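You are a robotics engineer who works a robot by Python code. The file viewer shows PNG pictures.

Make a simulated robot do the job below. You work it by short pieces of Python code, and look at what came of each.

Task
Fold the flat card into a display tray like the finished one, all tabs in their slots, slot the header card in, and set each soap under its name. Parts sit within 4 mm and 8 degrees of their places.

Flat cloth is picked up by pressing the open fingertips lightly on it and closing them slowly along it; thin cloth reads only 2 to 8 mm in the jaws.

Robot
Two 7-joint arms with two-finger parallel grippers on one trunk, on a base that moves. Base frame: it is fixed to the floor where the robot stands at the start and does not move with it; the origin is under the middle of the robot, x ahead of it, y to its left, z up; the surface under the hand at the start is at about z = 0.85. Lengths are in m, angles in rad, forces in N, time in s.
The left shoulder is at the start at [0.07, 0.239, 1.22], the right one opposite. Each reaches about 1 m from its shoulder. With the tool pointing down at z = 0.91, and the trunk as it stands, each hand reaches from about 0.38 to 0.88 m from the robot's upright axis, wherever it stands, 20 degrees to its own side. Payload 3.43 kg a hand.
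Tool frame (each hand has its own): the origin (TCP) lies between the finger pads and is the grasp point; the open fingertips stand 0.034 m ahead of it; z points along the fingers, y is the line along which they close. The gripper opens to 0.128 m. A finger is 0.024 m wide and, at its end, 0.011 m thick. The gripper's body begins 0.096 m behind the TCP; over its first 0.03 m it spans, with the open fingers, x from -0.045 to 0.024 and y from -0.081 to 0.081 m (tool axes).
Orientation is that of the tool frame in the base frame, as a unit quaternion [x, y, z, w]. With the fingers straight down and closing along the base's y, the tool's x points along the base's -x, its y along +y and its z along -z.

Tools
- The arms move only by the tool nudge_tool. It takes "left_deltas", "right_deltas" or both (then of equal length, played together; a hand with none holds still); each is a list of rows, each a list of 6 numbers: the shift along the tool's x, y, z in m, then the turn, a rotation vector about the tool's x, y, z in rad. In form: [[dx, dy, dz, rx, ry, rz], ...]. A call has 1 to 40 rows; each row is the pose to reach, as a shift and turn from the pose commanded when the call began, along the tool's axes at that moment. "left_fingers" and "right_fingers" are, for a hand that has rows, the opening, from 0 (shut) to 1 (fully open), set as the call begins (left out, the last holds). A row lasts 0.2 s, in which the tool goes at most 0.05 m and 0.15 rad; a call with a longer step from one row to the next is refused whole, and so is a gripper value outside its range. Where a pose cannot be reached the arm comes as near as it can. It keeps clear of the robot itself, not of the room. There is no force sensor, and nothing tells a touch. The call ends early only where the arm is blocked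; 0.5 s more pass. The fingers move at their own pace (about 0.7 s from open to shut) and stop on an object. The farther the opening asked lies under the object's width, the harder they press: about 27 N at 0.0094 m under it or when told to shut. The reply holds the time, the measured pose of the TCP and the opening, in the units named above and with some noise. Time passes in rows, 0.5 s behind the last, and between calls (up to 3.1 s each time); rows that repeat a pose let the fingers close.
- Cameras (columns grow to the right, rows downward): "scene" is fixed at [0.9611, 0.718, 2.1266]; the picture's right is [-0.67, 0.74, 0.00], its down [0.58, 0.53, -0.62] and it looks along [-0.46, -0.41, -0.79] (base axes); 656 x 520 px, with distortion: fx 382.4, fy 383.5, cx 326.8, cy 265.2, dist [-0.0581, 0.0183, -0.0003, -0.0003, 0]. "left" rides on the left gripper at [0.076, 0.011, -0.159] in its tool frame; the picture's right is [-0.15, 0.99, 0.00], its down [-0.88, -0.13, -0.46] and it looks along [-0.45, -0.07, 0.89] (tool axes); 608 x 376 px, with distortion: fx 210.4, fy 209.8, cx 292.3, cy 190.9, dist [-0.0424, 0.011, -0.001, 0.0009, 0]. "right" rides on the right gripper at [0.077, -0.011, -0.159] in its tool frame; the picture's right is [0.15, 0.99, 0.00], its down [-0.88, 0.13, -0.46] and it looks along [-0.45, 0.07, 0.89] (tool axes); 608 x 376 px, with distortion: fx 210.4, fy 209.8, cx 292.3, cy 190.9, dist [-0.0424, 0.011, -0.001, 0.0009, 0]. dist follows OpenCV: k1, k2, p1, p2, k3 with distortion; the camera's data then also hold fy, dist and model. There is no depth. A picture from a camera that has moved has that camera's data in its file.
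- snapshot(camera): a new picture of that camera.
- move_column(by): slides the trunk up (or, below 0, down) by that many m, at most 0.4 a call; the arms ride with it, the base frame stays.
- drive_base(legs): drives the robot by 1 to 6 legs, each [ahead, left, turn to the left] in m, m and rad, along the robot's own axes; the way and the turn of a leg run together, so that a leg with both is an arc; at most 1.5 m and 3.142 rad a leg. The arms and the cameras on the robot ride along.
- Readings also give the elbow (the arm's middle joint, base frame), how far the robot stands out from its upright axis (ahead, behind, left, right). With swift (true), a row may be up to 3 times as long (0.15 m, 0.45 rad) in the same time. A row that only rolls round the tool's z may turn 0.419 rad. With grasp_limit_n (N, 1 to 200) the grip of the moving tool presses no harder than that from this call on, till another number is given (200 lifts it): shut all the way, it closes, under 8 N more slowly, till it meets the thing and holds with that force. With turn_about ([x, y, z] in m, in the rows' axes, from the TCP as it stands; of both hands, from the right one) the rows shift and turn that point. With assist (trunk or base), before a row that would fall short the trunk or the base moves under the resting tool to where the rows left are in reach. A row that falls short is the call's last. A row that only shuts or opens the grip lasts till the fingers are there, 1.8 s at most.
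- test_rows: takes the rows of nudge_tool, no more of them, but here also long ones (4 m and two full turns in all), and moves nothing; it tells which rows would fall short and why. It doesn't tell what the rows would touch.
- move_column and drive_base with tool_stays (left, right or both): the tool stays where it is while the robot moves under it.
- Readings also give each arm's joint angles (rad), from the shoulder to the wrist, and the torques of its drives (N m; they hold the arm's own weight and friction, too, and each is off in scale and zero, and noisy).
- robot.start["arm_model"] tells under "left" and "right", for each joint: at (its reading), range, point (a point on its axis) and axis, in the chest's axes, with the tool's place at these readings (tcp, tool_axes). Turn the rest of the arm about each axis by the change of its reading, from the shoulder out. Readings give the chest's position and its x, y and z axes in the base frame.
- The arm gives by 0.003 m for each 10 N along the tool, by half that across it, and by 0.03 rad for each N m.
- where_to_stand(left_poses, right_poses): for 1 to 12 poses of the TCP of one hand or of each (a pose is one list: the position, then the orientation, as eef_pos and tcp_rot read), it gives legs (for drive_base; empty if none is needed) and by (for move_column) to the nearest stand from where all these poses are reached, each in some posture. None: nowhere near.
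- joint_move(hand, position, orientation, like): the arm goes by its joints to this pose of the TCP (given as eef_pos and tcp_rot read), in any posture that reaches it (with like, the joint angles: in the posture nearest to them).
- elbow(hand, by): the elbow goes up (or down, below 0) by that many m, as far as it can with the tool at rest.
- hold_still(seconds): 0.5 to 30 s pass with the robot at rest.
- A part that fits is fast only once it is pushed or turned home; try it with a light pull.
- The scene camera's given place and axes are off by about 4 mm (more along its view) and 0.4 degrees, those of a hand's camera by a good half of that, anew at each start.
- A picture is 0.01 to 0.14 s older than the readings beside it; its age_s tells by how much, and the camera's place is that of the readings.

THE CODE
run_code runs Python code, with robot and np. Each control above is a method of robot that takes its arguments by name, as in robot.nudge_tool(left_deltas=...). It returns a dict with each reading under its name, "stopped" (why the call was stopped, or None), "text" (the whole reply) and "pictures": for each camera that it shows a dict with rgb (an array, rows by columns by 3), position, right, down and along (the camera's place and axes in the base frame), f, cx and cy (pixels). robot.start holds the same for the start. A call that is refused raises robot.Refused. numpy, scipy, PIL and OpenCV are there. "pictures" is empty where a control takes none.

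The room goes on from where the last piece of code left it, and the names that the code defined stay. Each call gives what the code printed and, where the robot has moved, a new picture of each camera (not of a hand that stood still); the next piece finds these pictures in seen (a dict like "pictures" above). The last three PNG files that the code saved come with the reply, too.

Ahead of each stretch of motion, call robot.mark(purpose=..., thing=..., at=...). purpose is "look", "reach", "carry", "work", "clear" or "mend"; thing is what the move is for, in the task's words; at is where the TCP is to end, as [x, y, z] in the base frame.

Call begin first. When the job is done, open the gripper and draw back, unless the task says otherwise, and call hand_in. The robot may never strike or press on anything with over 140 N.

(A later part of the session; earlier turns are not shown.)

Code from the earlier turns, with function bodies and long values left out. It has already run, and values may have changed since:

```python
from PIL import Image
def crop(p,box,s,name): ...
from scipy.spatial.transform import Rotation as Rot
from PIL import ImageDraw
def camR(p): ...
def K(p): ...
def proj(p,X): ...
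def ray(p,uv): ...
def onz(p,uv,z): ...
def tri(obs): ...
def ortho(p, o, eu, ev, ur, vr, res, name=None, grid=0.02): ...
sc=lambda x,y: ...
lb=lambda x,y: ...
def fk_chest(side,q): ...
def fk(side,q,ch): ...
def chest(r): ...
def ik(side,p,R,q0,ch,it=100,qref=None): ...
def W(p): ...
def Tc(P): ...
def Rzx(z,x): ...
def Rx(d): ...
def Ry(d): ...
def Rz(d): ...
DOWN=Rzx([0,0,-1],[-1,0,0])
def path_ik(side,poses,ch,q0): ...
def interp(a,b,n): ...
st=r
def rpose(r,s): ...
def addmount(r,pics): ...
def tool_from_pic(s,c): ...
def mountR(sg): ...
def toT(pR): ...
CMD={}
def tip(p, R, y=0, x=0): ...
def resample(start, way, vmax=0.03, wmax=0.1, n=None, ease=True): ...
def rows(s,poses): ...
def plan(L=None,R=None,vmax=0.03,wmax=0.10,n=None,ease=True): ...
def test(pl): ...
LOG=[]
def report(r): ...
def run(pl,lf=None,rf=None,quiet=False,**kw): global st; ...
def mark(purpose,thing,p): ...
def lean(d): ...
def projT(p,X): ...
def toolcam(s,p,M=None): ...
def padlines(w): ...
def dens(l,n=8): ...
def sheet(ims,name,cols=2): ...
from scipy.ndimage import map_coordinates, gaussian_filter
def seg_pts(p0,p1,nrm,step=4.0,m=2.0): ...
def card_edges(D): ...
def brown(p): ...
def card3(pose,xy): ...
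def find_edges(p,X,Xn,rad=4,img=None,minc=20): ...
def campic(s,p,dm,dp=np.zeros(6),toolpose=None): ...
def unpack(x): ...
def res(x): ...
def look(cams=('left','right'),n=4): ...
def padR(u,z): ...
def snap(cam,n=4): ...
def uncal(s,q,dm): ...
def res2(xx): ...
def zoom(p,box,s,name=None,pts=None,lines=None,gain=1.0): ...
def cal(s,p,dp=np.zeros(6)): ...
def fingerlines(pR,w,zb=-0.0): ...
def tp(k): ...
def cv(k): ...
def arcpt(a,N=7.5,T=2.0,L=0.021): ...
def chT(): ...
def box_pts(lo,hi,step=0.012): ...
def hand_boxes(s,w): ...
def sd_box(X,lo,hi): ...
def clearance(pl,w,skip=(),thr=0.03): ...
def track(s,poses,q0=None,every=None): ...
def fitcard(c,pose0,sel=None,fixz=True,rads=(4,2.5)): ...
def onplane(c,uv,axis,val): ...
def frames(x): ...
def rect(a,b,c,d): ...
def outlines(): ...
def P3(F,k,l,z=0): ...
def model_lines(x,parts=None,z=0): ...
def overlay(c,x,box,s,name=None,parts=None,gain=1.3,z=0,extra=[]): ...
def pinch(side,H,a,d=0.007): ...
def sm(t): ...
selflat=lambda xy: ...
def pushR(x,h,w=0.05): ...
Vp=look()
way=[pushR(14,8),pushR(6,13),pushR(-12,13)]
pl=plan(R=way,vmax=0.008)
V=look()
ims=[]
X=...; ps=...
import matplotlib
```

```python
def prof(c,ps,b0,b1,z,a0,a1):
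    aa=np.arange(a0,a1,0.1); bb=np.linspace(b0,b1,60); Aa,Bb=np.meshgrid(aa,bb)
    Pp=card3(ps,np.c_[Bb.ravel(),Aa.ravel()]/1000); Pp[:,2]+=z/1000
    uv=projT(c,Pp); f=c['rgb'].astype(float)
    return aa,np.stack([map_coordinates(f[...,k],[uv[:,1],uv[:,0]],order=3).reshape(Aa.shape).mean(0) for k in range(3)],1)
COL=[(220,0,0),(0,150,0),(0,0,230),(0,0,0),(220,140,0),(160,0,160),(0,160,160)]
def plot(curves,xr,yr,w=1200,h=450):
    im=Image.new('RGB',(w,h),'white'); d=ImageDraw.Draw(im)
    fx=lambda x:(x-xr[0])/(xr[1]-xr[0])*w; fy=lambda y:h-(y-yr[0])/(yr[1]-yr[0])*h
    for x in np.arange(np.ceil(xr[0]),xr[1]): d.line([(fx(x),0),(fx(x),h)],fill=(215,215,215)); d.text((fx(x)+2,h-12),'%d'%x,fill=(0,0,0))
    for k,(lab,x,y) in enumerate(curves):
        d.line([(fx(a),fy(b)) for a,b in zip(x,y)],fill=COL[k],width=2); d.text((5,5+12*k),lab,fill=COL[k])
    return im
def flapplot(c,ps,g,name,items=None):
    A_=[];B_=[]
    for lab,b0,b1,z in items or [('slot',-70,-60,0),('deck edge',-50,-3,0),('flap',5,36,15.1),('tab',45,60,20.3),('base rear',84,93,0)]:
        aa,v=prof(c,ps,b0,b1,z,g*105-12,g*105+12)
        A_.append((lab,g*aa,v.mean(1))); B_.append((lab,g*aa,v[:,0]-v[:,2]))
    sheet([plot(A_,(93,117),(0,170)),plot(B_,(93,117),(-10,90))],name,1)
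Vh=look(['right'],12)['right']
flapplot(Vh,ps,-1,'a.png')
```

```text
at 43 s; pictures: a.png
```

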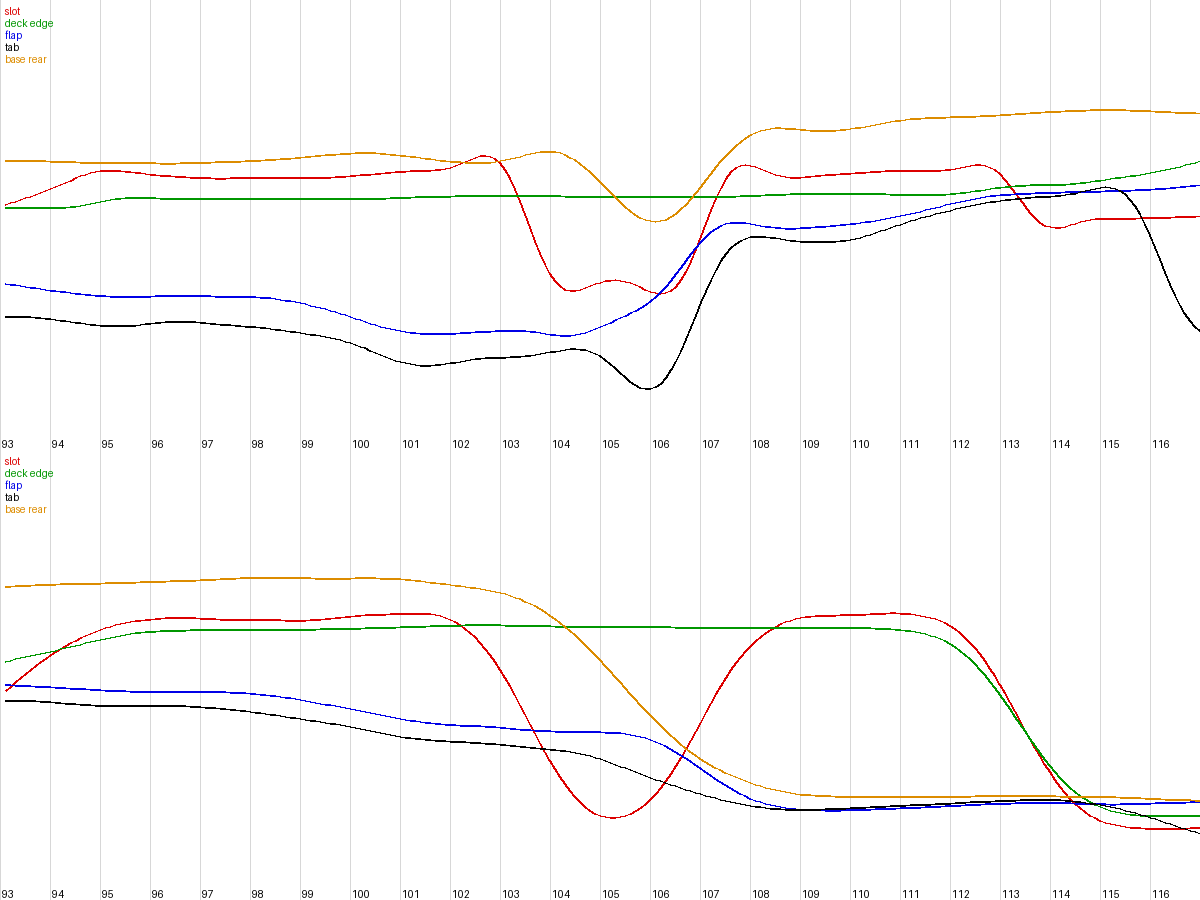

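```python
Rh=lean(-15)
Rhold=tip([0.042,0.040,0.0019-0.0008-0.005],Rh,y=-0.036)
pl=plan(R=[pushR(-12,30),tip([0.042,0.02,0.028],lean(-10),y=-0.036),tip([0.042,0.040,0.012],Rh,y=-0.036),Rhold],vmax=0.016)
print(len(pl['right']))
mark('reach','base of the card (to steady it)',Rhold[0])
run(pl)
HL=np.array([0.042,0.2018,0.0005]); wl=0.012
def pushL(a,r=0.013,lam=None,ex=0.0):
    if lam is None: lam=np.interp(a,[0,90,176],[75,45,4.5])
    t=np.radians(a); d=np.array([0,np.cos(t),np.sin(t)]); nrm=np.array([0,np.sin(t),-np.cos(t)])
    return tip(HL+r*d+(0.0008-ex)*nrm,lean(lam),y=-(wl/2+0.011))
p0=CMD['left']
Lu=pushL(0,ex=-0.006)
way=[(p0[0]+[0,0.05,0],p0[1]),(p0[0]+[0.04,0.062,-0.008],lean(86)),(Lu[0]+[-0.02,0.016,0],lean(76)),Lu]
pl=plan(L=way,vmax=0.028); print(len(pl['left']))
clearance(pl,{'left':wl,'right':0.05},thr=0.02); test(pl)
mark('reach','left side flap of the card',Lu[0])
run(pl,lf=wl)
V=look()
zoom(V['left'],(240,90,360,220),7,'a.png',gain=1.5)
ps=fitcard(V['right'],[-0.0105,0.097,0.003,0.0025],selflat,fixz=False,rads=(6,3,2.5))
```

```text
9
left tcp [-109.1  210.2    1.4] tip [-109.1  176.2    1.4] err [-1.1  1.2  0.4] [-0.   0.2  0.1] w 0.0017
    q [0.07, 0.452, -0.063, 1.674, -1.126, 1.463, -3.007] tau [13.74, 8.92, 6.08, 8.06, 1.6, -0.06, -0.05] elb [-0.45  0.47 -0.01]
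right tcp [42.6 65.7 44. ] tip [42.5 74.4 11.1] err [ 0.6 -0.2  5.7] [-0.3  0.   0.2] w 0.05
    q [1.297, 0.309, -1.419, 1.557, -1.744, 1.391, -1.936] tau [23.75, -0.09, 8.03, -0.49, -0.52, 0.06, -0.01] elb [-0.11 -0.3   0.26]
stopped None clock 45.3 chest [-0.5768  0.0426  0.3705]
11
  clear ('left', 'tip', 'table') 18.8 row 10
left hand would fall short: row 10, 11 (row 10: joint 7 at its end (1 is at the shoulder); short by 0.009 m and 0.017 rad; another posture of the arm reaches the last pose; with assist the robot looks for a place from which the rows are in reach)
left tcp [ 36.6 254.8 -11.6] tip [ 36.7 221.9 -20.2] err [-5.4  2.7  2.3] [-0.4  0.2  0.2] w 0.0116
    q [0.469, 0.281, 0.143, 1.251, -1.604, 1.827, -3.009] tau [22.01, 6.69, 3.14, 8.36, 1.21, -0.46, 0.07] elb [-0.29  0.4   0.02]
right tcp [42.8 65.8 43.8] tip [42.7 74.4 10.9] err [ 0.8 -0.2  5.5] [-0.4  0.   0. ] w 0.0495
    q [1.297, 0.309, -1.419, 1.559, -1.744, 1.393, -1.932] tau [24.15, -0.13, 7.96, 0.43, -0.53, -0.03, -0.08] elb [-0.11 -0.3   0.26]
stopped None clock 48.7 chest [-0.5747  0.0427  0.3689]
fit 197 [-0.0115  0.0959  0.0038  0.0028] 0.12488195932800147
at 49 s; pictures: scene, right, left, a.png
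```

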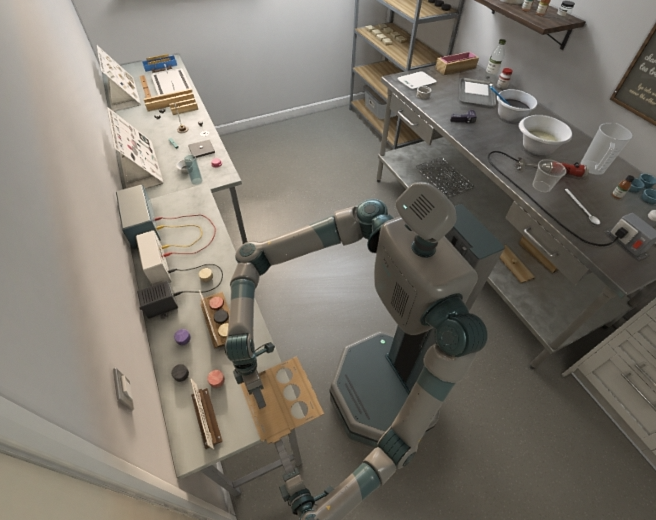

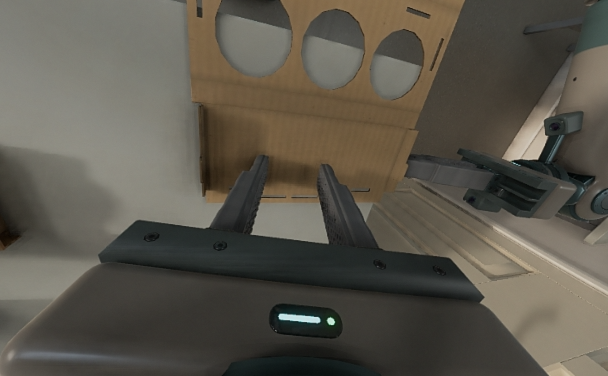

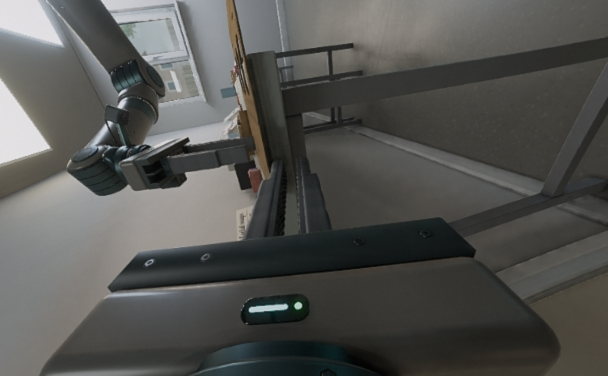

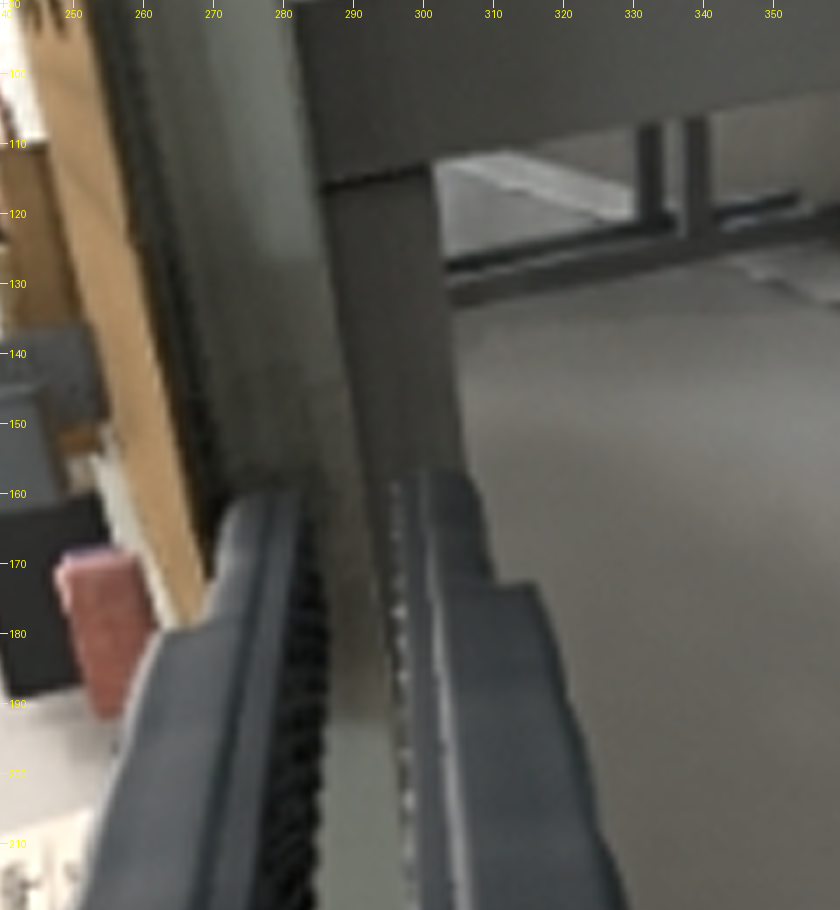

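```python
print(st['text'][:700])
print(V['left']['tool'][0],CMD['left'][0])
way=[pushL(a) for a in range(0,136,15)]
pl=plan(L=way,vmax=0.02,wmax=0.08); print(len(pl['left'])); test(pl)
clearance(pl,{'left':wl,'right':0.05},thr=0.02)
```

```text
clock: 48.7
left_eef_pos: [0.8454, 0.4425, 0.8384]
left_tcp_rot: [0.149, 0.777, -0.6, -0.117]
left_width: 0.0116
left_joint angles: [0.469, 0.281, 0.143, 1.251, -1.604, 1.827, -3.009]
left_joint torques: [22.01, 6.69, 3.14, 8.36, 1.21, -0.46, 0.07]
left_elbow: [0.5946, 0.7055, 0.869]
left hand out of reach, approached as far as the arm can: row 11 (row 11: joint 7 at its end (1 is at the shoulder); short by 0.006 m and 0.017 rad)
right_eef_pos: [0.7803, 0.265, 0.8938]
right_tcp_rot: [0.189, 0.974, 0.125, 0.024]
right_width: 0.0495
right_joint angles: [1.297, 0.309, -1.419, 1.559, -1.744, 1.393, -1.932]
right_joint torques: [24.15, -0.13, 7.96, 0.43, -0.53, -0.03, -0.08]
right_elbow: [0.5068,
[ 0.0369  0.2558 -0.0125] [ 0.042   0.252  -0.0139]
16
every row is in reach
  clear ('left', 'tip', 'table') 9.1 row 15
at 49 s; pictures: scene
```

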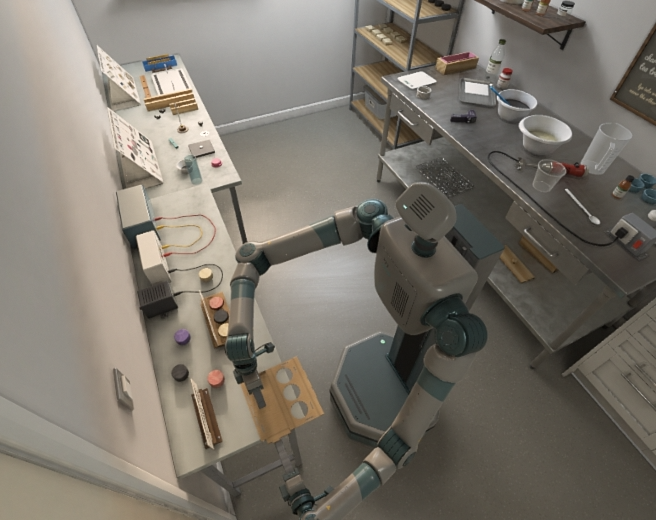

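```python
def run(pl,lf=None,rf=None,quiet=False,check=True,**kw):
    global st
    a={s+'_deltas':rows(s,p) for s,p in pl.items()}
    if check and max(len(p) for p in pl.values())>1:
        t=robot.test_rows(**a)['text']
        if 'every row is in reach' not in t: raise RuntimeError(t)
    if lf is not None: a['left_fingers']=float(min(1,lf/0.128))
    if rf is not None: a['right_fingers']=float(min(1,rf/0.128))
    st=robot.nudge_tool(**a,**kw)
    for s,p in pl.items(): CMD[s]=(np.array(p[-1][0],float),p[-1][1])
    LOG.append((dict(CMD),{k:v for k,v in st.items() if k!='pictures'}))
    if st['stopped'] or 'reach' in st['text'] or 'block' in st['text']: print('!!!',st['text'])
    if not quiet: report(st)
    return st
mark('work','left side flap of the card',pl['left'][-1][0])
run(pl)
V=look()
print(V['left']['tool'][0]-CMD['left'][0])
selL=lambda xy:(np.abs(xy[:,1])<0.1135)&~((xy[:,0]>0)&(np.abs(xy[:,1])>0.10))
ps=fitcard(V['left'],[-0.0115,0.097,0.003,0.0025],selL,fixz=False,rads=(6,3,2.5))
X=np.array([ps[0],ps[1],ps[3]-0.0008,0,0,ps[2],0,0,0,130,88])
sheet([zoom(V['left'],(245,100,305,200),10,gain=1.5),overlay(V['left'],X,(245,100,305,200),10,parts=['L','front'],gain=1.5)],'a.png')
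```

```text
left tcp [ 36.8 226.   36.4] tip [ 36.7 212.    5.4] err [-5.2  3.5  1.9] [-0.4  0.5  0.5] w 0.0115
    q [0.787, 0.572, -0.621, 1.709, -1.881, 1.737, -2.36] tau [24.24, 4.95, 8.54, 5.39, 0.44, -0.64, 0.05] elb [-0.23  0.5   0.13]
right tcp [43.1 65.6 43.8] tip [43.1 74.1 10.9] err [ 1.1 -0.4  5.5] [-0.5 -0.1  0.1] w 0.0501
    q [1.299, 0.311, -1.419, 1.56, -1.747, 1.393, -1.93] tau [23.91, -0.89, 7.5, 1.03, 0.1, -0.02, 0.03] elb [-0.1  -0.3   0.26]
stopped None clock 52.1 chest [-0.5744  0.0429  0.3687]
[-0.0052  0.0058  0.0024]
fit 211 [-0.0102  0.0972  0.0007  0.0021] 0.0687952407166861
at 52 s; pictures: scene, left, a.png
```

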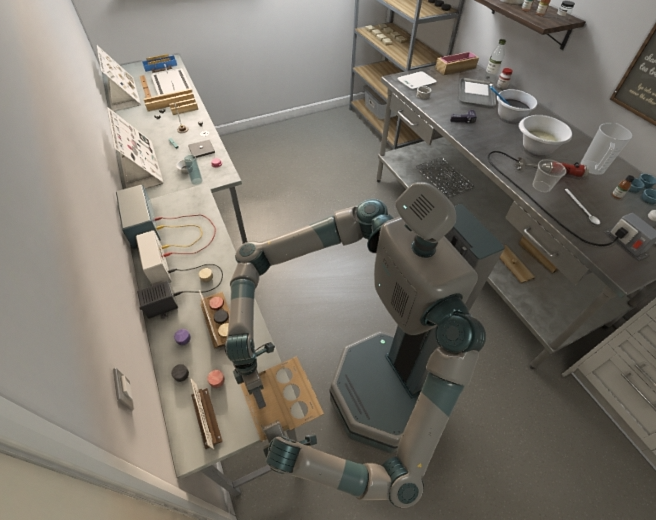

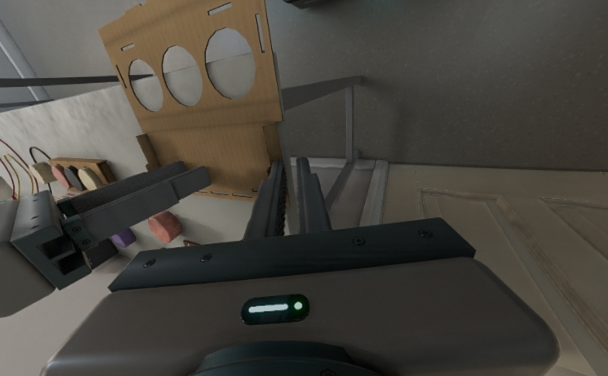

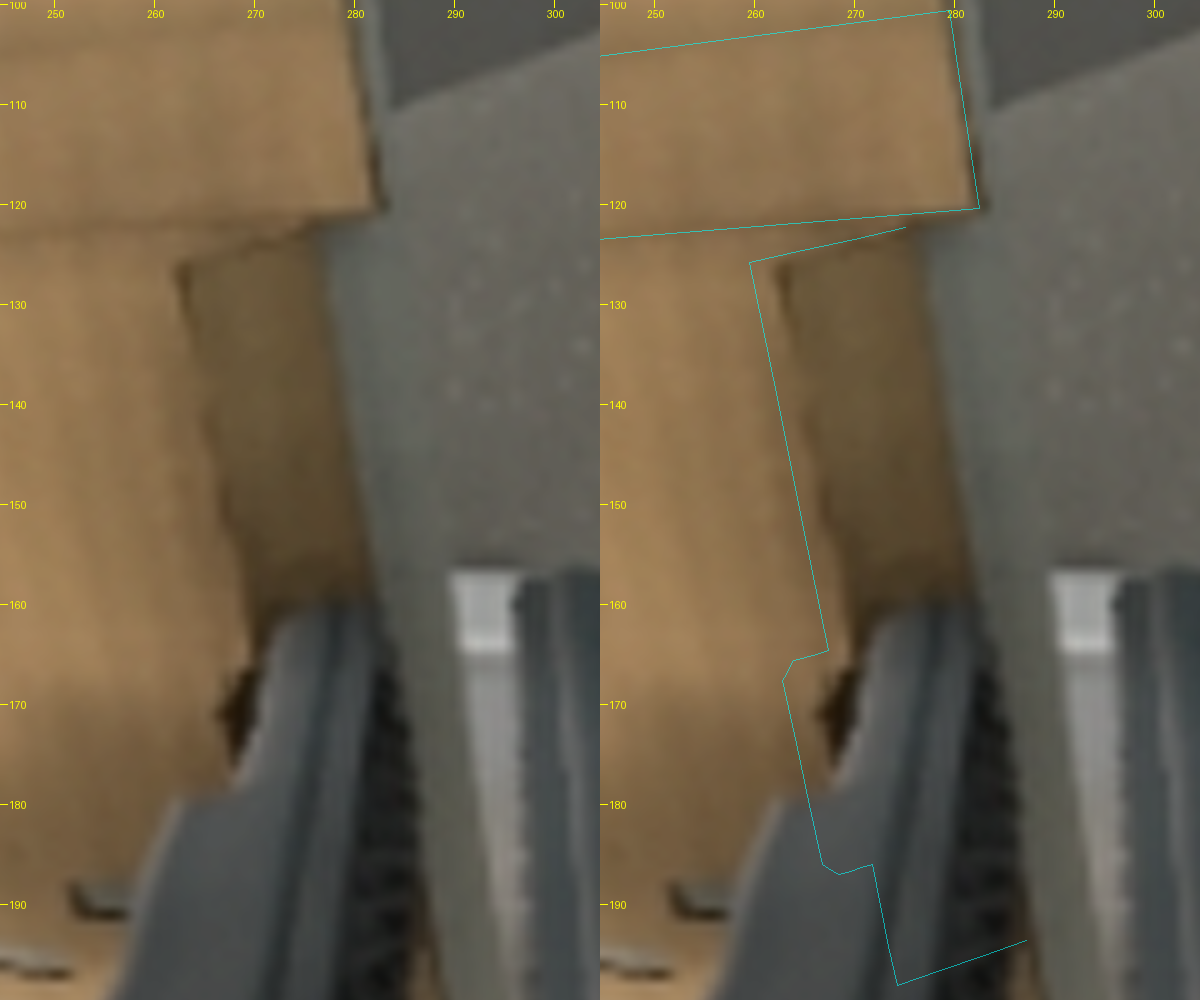

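```python
CMD['left']=(CMD['left'][0]+[-0.0052,0.0032,0.0017],Rot.from_rotvec(np.radians([-0.3,0.35,0.4])).as_matrix()@CMD['left'][1])
HL=np.array([0.042,0.2012,0.0005])
way=[pushL(135,0.015,21),pushL(155,0.016,11),pushL(175,0.0175,3),pushL(175,0.0175,3,ex=0.009)]
pl=plan(L=way,vmax=0.008,wmax=0.08); print(len(pl['left']))
clearance(pl,{'left':wl,'right':0.05},thr=0.02)
```

```text
9
  clear ('left', 'tip', 'table') -6.4 row 8
  clear ('hands', 'body', '') 8.4 row 7
  clear ('hands', 'housing', '') 23.0 row 8
at 52 s; pictures: none, as the robot has not moved
```

```python
Rhold2=tip([0.042,0.040,0.0019-0.0008-0.005],lean(-24),y=-0.036)
pl=plan(L=way,R=[Rhold2],vmax=0.008,wmax=0.08)
clearance(pl,{'left':wl,'right':0.05},thr=0.02)
run(pl)
Vp=look()
way=[pushL(160,0.017,5),pushL(125,0.016,9),pushL(90,0.015,12),(pushL(90,0.015,12)[0]+[-0.005,0.016,0.008],lean(12))]
pl=plan(L=way,vmax=0.01,wmax=0.08)
mark('clear','left side flap of the card',way[-1][0])
run(pl)
V=look(n=10)
ims=[]
for c,a,bx in((Vp['left'],176,(250,100,310,200)),(V['left'],90,(230,105,290,205))):
    ps=fitcard(c,[-0.0105,0.097,0.003,0.0025],selL,fixz=False,rads=(6,3,2.5))
    X=np.array([ps[0],ps[1],ps[3]-0.0008,0,0,ps[2],0,0,0,a,88])
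    ims.append([zoom(c,bx,10,gain=1.5),overlay(c,X,bx,10,parts=['L','front'],gain=1.5)])
sheet(ims[0],'a.png'); sheet(ims[1],'b.png'); flapplot(V['left'],ps,1,'c.png'); print(Tc(V['left']['position']))
```

```text
clear ('left', 'tip', 'table') -6.4 row 8
  clear ('right', 'tip', 'table') -4.3 row 4
left tcp [ 41.8 203.   37.4] tip [ 41.8 201.3   3.4] err [-0.2  1.2 10.5] [-0.  -0.1 -0.3] w 0.0106
    q [1.087, 0.543, -1.094, 1.691, -1.939, 1.766, -2.135] tau [16.86, -0.94, 3.69, 2.39, 0.38, -1.85, 0.02] elb [-0.16  0.47  0.21]
right tcp [41.6 60.3 46.6] tip [41.9 74.  15.5] err [-0.4  1.2  4.8] [-0.2 -0.7 -0.1] w 0.0501
    q [1.237, 0.391, -1.354, 1.609, -1.721, 1.279, -1.993] tau [21.58, -2.08, 7.78, 3.19, 0.89, 0.12, 0.07] elb [-0.12 -0.33  0.24]
stopped None clock 54.5 chest [-0.5776  0.0425  0.3697]
left tcp [ 35.5 241.7  52.3] tip [ 35.6 234.9  19. ] err [-1.5  0.  -0.9] [ 0.4 -0.2 -0.1] w 0.0115
    q [1.044, 0.674, -0.997, 1.744, -1.824, 1.681, -2.22] tau [24.98, 5.33, 11.21, 3.85, 0.57, -0.33, -0.06] elb [-0.2   0.53  0.21]
right tcp [41.8 60.2 46.5] tip [42.  73.9 15.4] err [-0.2  1.2  4.7] [-0.3 -0.3  0. ] w 0.0501
    q [1.239, 0.393, -1.354, 1.613, -1.717, 1.281, -1.99] tau [22.3, -1.45, 7.45, 2.78, 0.48, 0.05, 0.09] elb [-0.12 -0.33  0.24]
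stopped None clock 56.5 chest [-0.575   0.0428  0.3708]
fit 188 [-0.0089  0.0972 -0.0085  0.0027] 0.07002647245907877
fit 219 [-0.0098  0.0966 -0.0085  0.0031] 0.07385188570782278
[-0.0402  0.2878  0.2135]
at 57 s; pictures: scene, right, left, a.png, b.png, c.png
```

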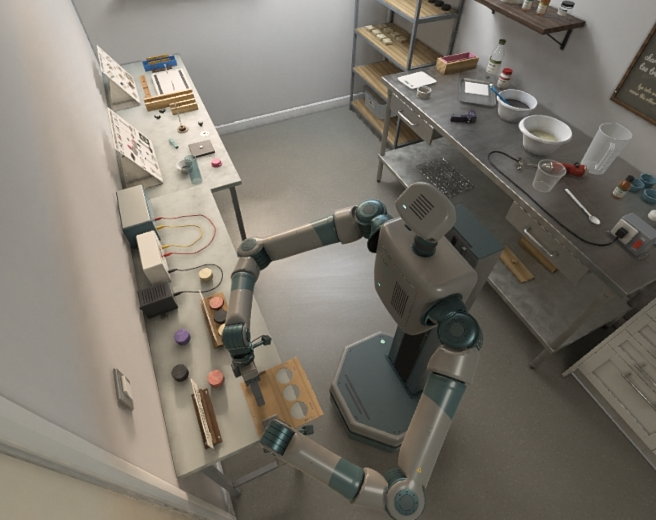

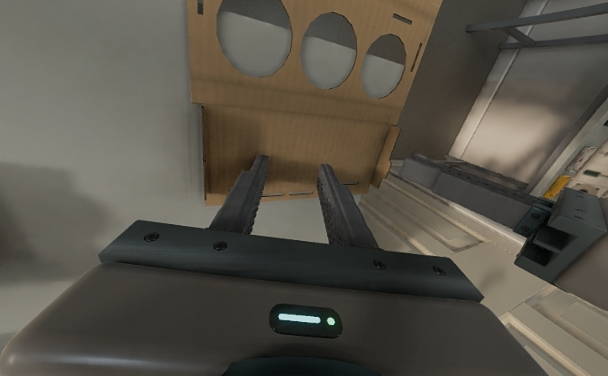

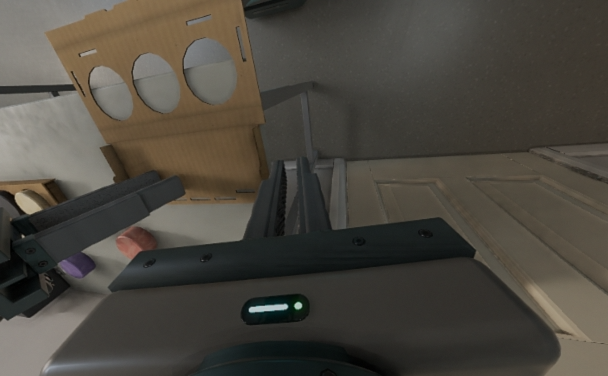

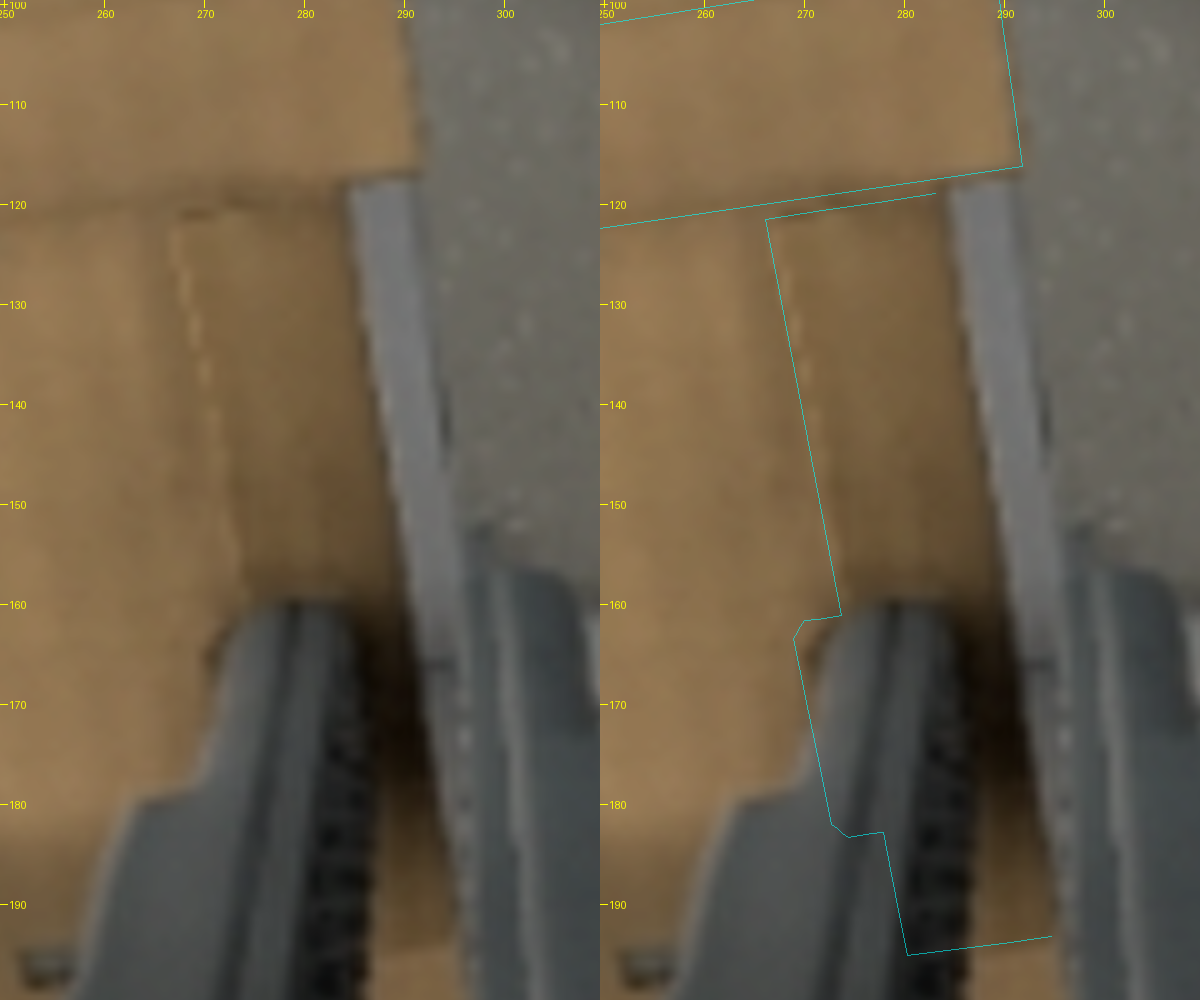

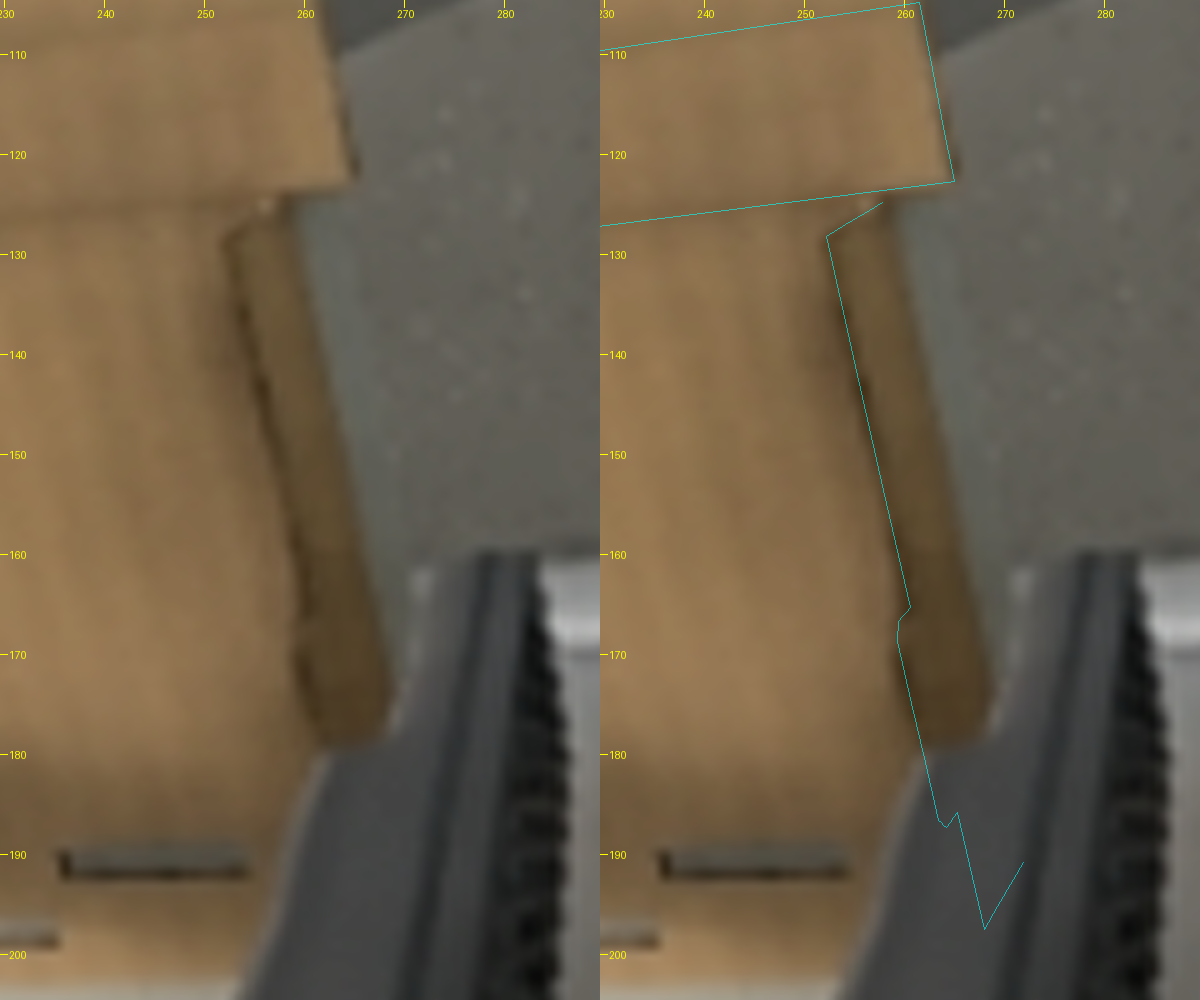

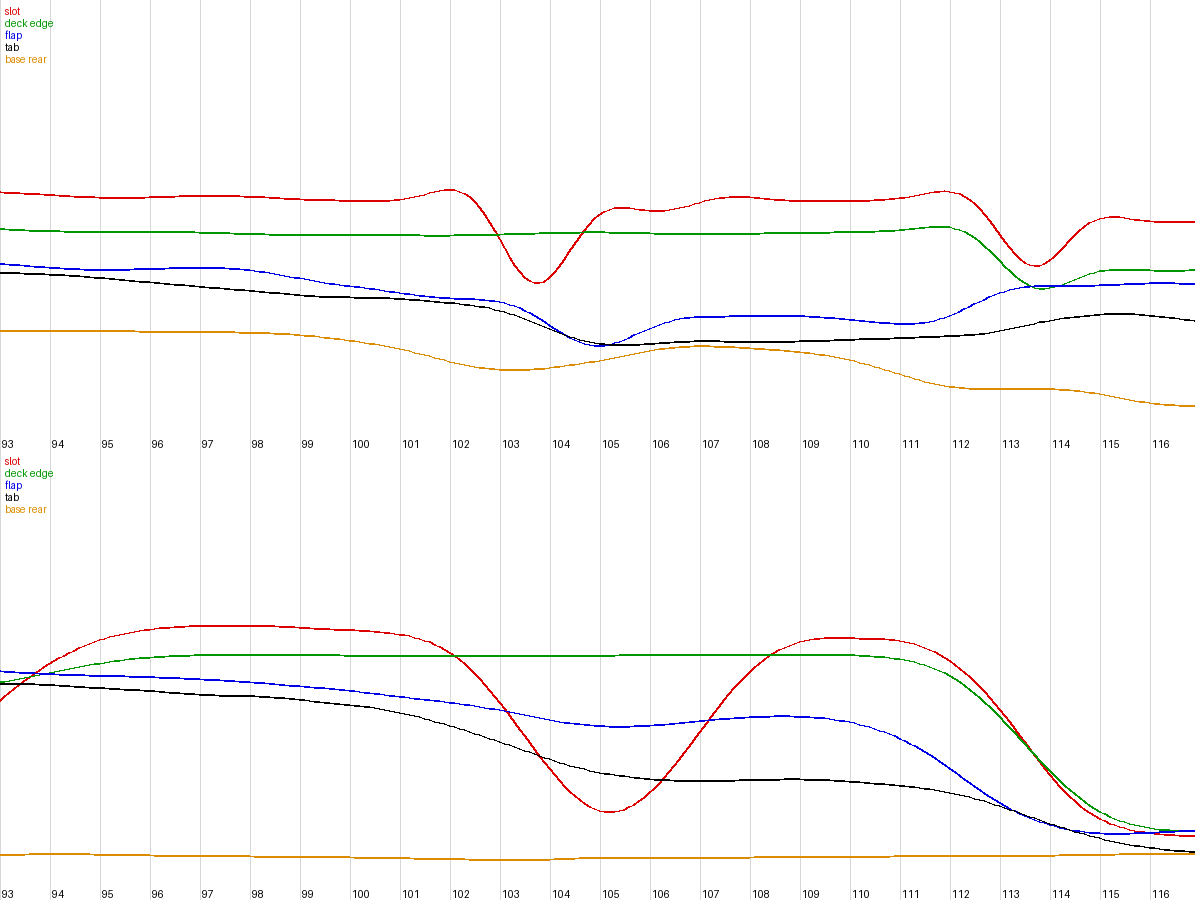

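```python
psR=fitcard(V['right'],[-0.0105,0.097,-0.005,0.0025],selL,fixz=False,rads=(6,3,2.5))
yaw=-0.007; C0=np.array([-0.0103,0.0966,0.0011]); Rc=Rz(np.degrees(yaw))
def cw(b,a,h=0): return C0+Rc@np.array([b,a,h])/1000
wb=0.017
def wallpose(x,h,corner,rho=0,w=wb,a=82):
    # finger corner at (x,h) mm from crease 3
    R=Rc@Ry(rho)@lean(90); y=-(w/2+0.011) if corner=='top' else -w/2
    return tip(cw(-105.8+x,a,h-0.3),R,y=y,x=-0.012)
def onwall(a,r,off=0.8):
    t=np.radians(a); return -r*np.cos(t)-off*np.sin(t), r*np.sin(t)-off*np.cos(t)
Lw0=wallpose(-11,-7,'top',12)
Rdeck=tip(cw(-45,0,0.8-0.8-5),Rc@DOWN)
L_way=[tip([0.0,0.262,0.03],lean(35)),tip([-0.10,0.262,0.005],Ry(8)@lean(72)),(Lw0[0]+[0,0.055,0],Lw0[1]),Lw0]
p0,R0=CMD['right']
R_way=[(p0+[0,0,0.022],R0),tip(cw(-10,-10,30),lean(-8)),(Rdeck[0]+[0,0,0.018],Rdeck[1]),Rdeck]
pl=plan(L=L_way,R=R_way,vmax=0.028,wmax=0.1); print(len(pl['left']))
clearance(pl,{'left':wb,'right':0.055},thr=0.02); test(pl)
fold=[wallpose(*onwall(0,11),'top',10),wallpose(*onwall(22,11),'top',8),wallpose(*onwall(45,11.5),'top',6),wallpose(-6,5,'pad',3),wallpose(-0.8,11,'pad',0),wallpose(*onwall(112,11.5),'pad',0),wallpose(*onwall(135,12),'pad',0),wallpose(12,8.5,'pad',0)]
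test({'left':pl['left']+fold})
track('left',pl['left']+fold,every=4);
```

```text
fit 176 [-0.0106  0.0963 -0.0058  0.0023] 0.13702325014115851
21
  clear ('right', 'tip', 'table') -4.2 row 20
every row is in reach
every row is in reach
    left 0 [ 1.15  0.72 -1.18  1.72 -1.73  1.54 -2.21] 0.0 [-0.19  0.54  0.24]
    left 4 [ 1.08  0.9  -1.15  1.77 -1.52  1.31 -2.37] 0.0 [-0.25  0.6   0.25]
    left 8 [ 0.74  1.01 -0.87  1.76 -1.22  1.17 -2.65] 0.0 [-0.33  0.63  0.2 ]
    left 12 [ 0.2   0.77 -0.21  1.7  -1.15  1.43 -2.79] 0.0 [-0.41  0.58  0.07]
    left 16 [-0.    0.45  0.07  1.61 -1.11  1.62 -2.87] 0.0 [-0.48  0.47 -0.01]
    left 20 [-0.01  0.39  0.02  1.67 -1.18  1.55 -2.84] 0.0 [-0.48  0.45 -0.02]
    left 24 [ 0.02  0.37  0.06  1.71 -1.2   1.58 -2.92] 0.0 [-0.47  0.44 -0.03]
    left 28 [ 0.06  0.36  0.06  1.66 -1.21  1.59 -2.97] 0.0 [-0.45  0.43 -0.03]
    left end [ 0.06  0.36  0.06  1.66 -1.21  1.59 -2.97] 0.0 [-0.45  0.43 -0.03]
at 57 s; pictures: scene
```

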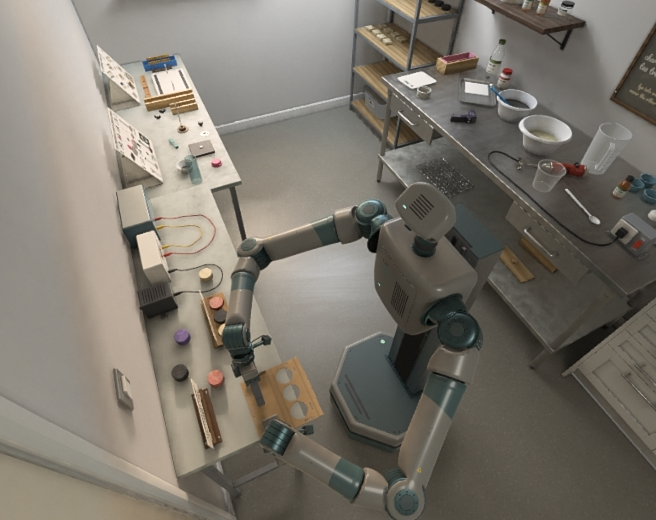

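```python
mark('reach','back wall of the card',Lw0[0])
run(pl,lf=wb)
V=look(n=8)
ps=fitcard(V['right'],[-0.0103,0.0966,-0.007,0.0025],selL,fixz=False,rads=(6,3,2.5))
X=np.array([ps[0],ps[1],ps[3]-0.0008,0,0,ps[2],0,0,0,90,90])
overlay(V['right'],X,(140,60,450,270),4,'a.png')
zoom(V['left'],(250,100,340,210),8,'b.png',gain=1.5)
```

```text
left tcp [-142.6  213.4  -22. ] tip [-142.9  179.4  -22.2] err [-0.6 -0.1  0.8] [ 0.3  0.1 -0.1] w 0.0167
    q [0.01, 0.6, -0.225, 1.695, -0.988, 1.321, -2.948] tau [12.28, 10.41, 7.1, 7.45, 1.22, -0.3, 0.08] elb [-0.47  0.52  0.01]
right tcp [-56.6  97.4  34.7] tip [-56.5  97.4   0.7] err [-1.3  0.5  4.6] [ 0.  -0.1  0.1] w 0.0502
    q [1.344, 0.173, -1.552, 1.745, -1.801, 1.59, -1.573] tau [20.72, -1.82, 7.19, 0.09, -0.3, -0.02, -0.09] elb [-0.09 -0.24  0.27]
stopped None clock 61.1 chest [-0.5761  0.0417  0.3698]
fit 162 [-0.0102  0.0977 -0.0079  0.0015] 0.08015517556117671
at 61 s; pictures: scene, right, left, a.png, b.png
```

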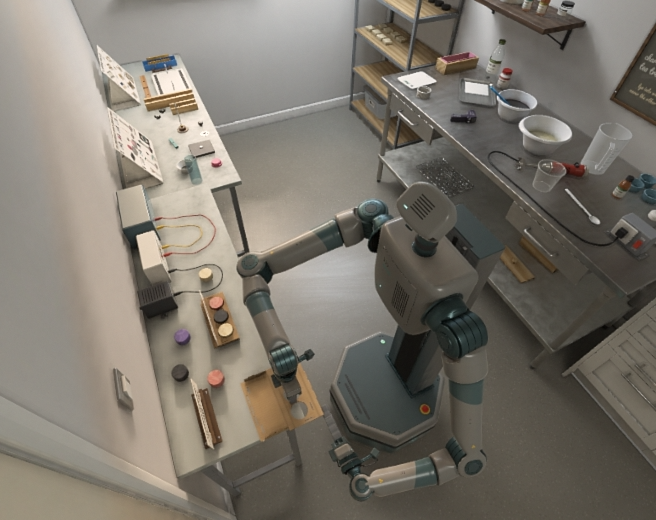

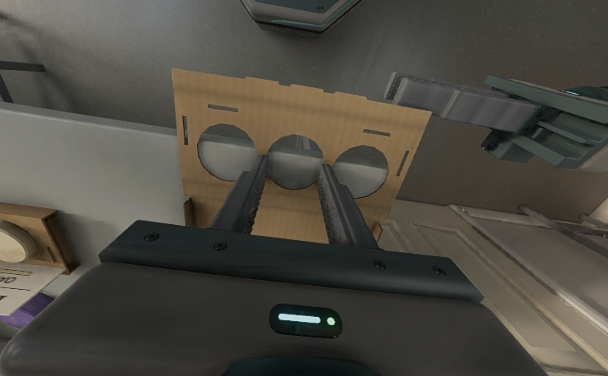

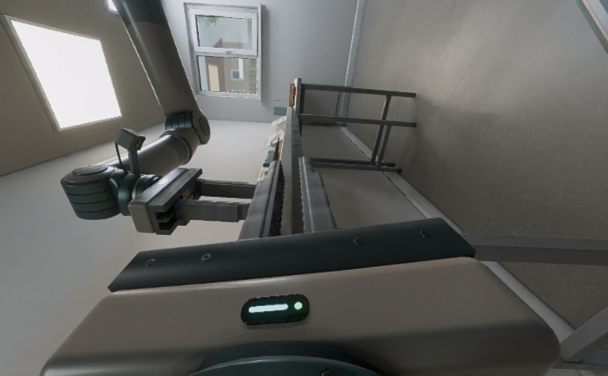

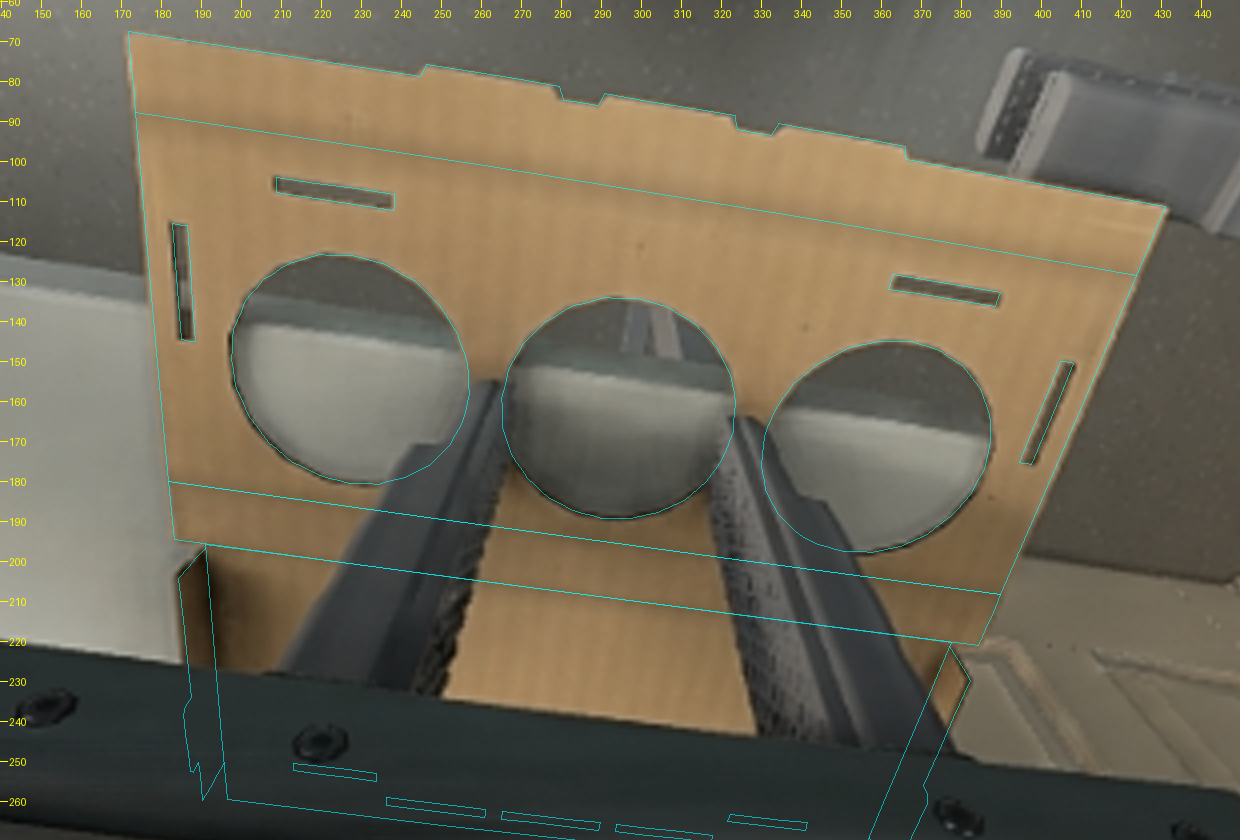

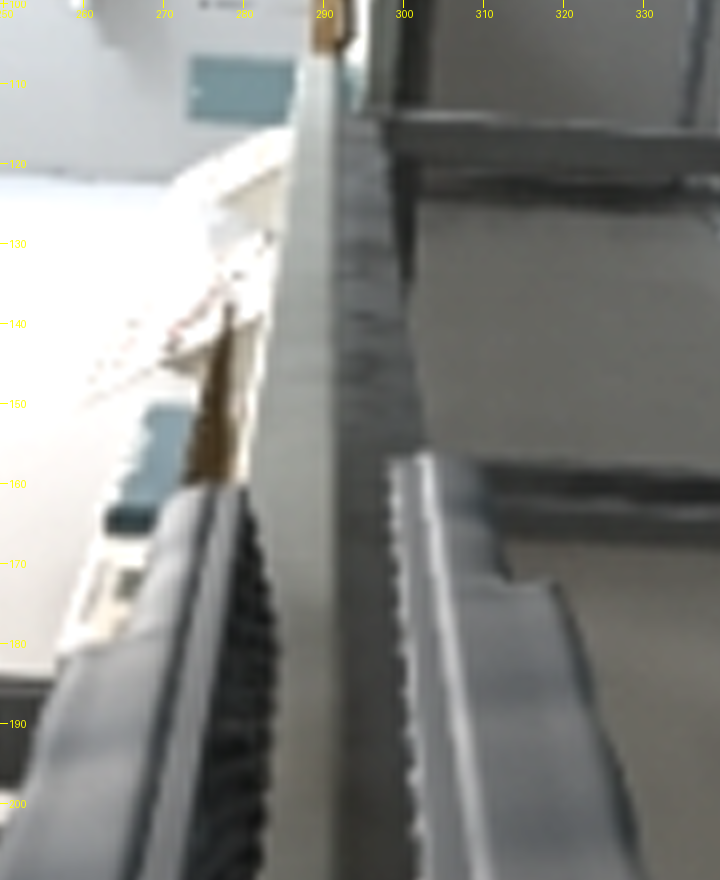

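```python
pl=plan(L=fold,vmax=0.005,wmax=0.06); print(len(pl['left']))
mark('work','back wall of the card',fold[-1][0])
run(pl)
V=look(n=4)
ps=fitcard(V['right'],[-0.0103,0.0966,-0.007,0.0025],lambda xy:selL(xy)&(xy[:,0]>-0.1),fixz=False,rads=(6,3,2.5))
X=np.array([ps[0],ps[1],ps[3]-0.0008,0,0,ps[2],0,0,130,90,90])
overlay(V['right'],X,(140,60,450,270),4,'a.png')
zoom(V['left'],(250,100,340,210),8,'b.png',gain=1.5)
```

```text
12
left tcp [-120.8  215.4   -0.7] tip [-121.4  181.4   -0.9] err [-5.5  2.1 -1.5] [ 0.4 -0.3 -0.7] w 0.0154
    q [0.052, 0.469, -0.063, 1.686, -1.114, 1.478, -3.023] tau [21.33, 6.41, 9.11, 9.02, 2.67, -4.24, 0.29] elb [-0.46  0.48 -0.01]
right tcp [-49.3  96.6  42. ] tip [-48.6  96.5   8. ] err [ 6.  -0.3 11.9] [-0.1 -1.1 -1.5] w 0.0499
    q [1.351, 0.175, -1.545, 1.742, -1.806, 1.595, -1.552] tau [11.63, -7.15, 1.12, 6.3, 3.68, -0.53, -0.48] elb [-0.09 -0.24  0.28]
stopped None clock 63.8 chest [-0.5762  0.0444  0.3694]
fit 60 [-0.0058  0.0955  0.006   0.0047] 0.21418768936528795
at 64 s; pictures: scene, right, left, a.png, b.png
```

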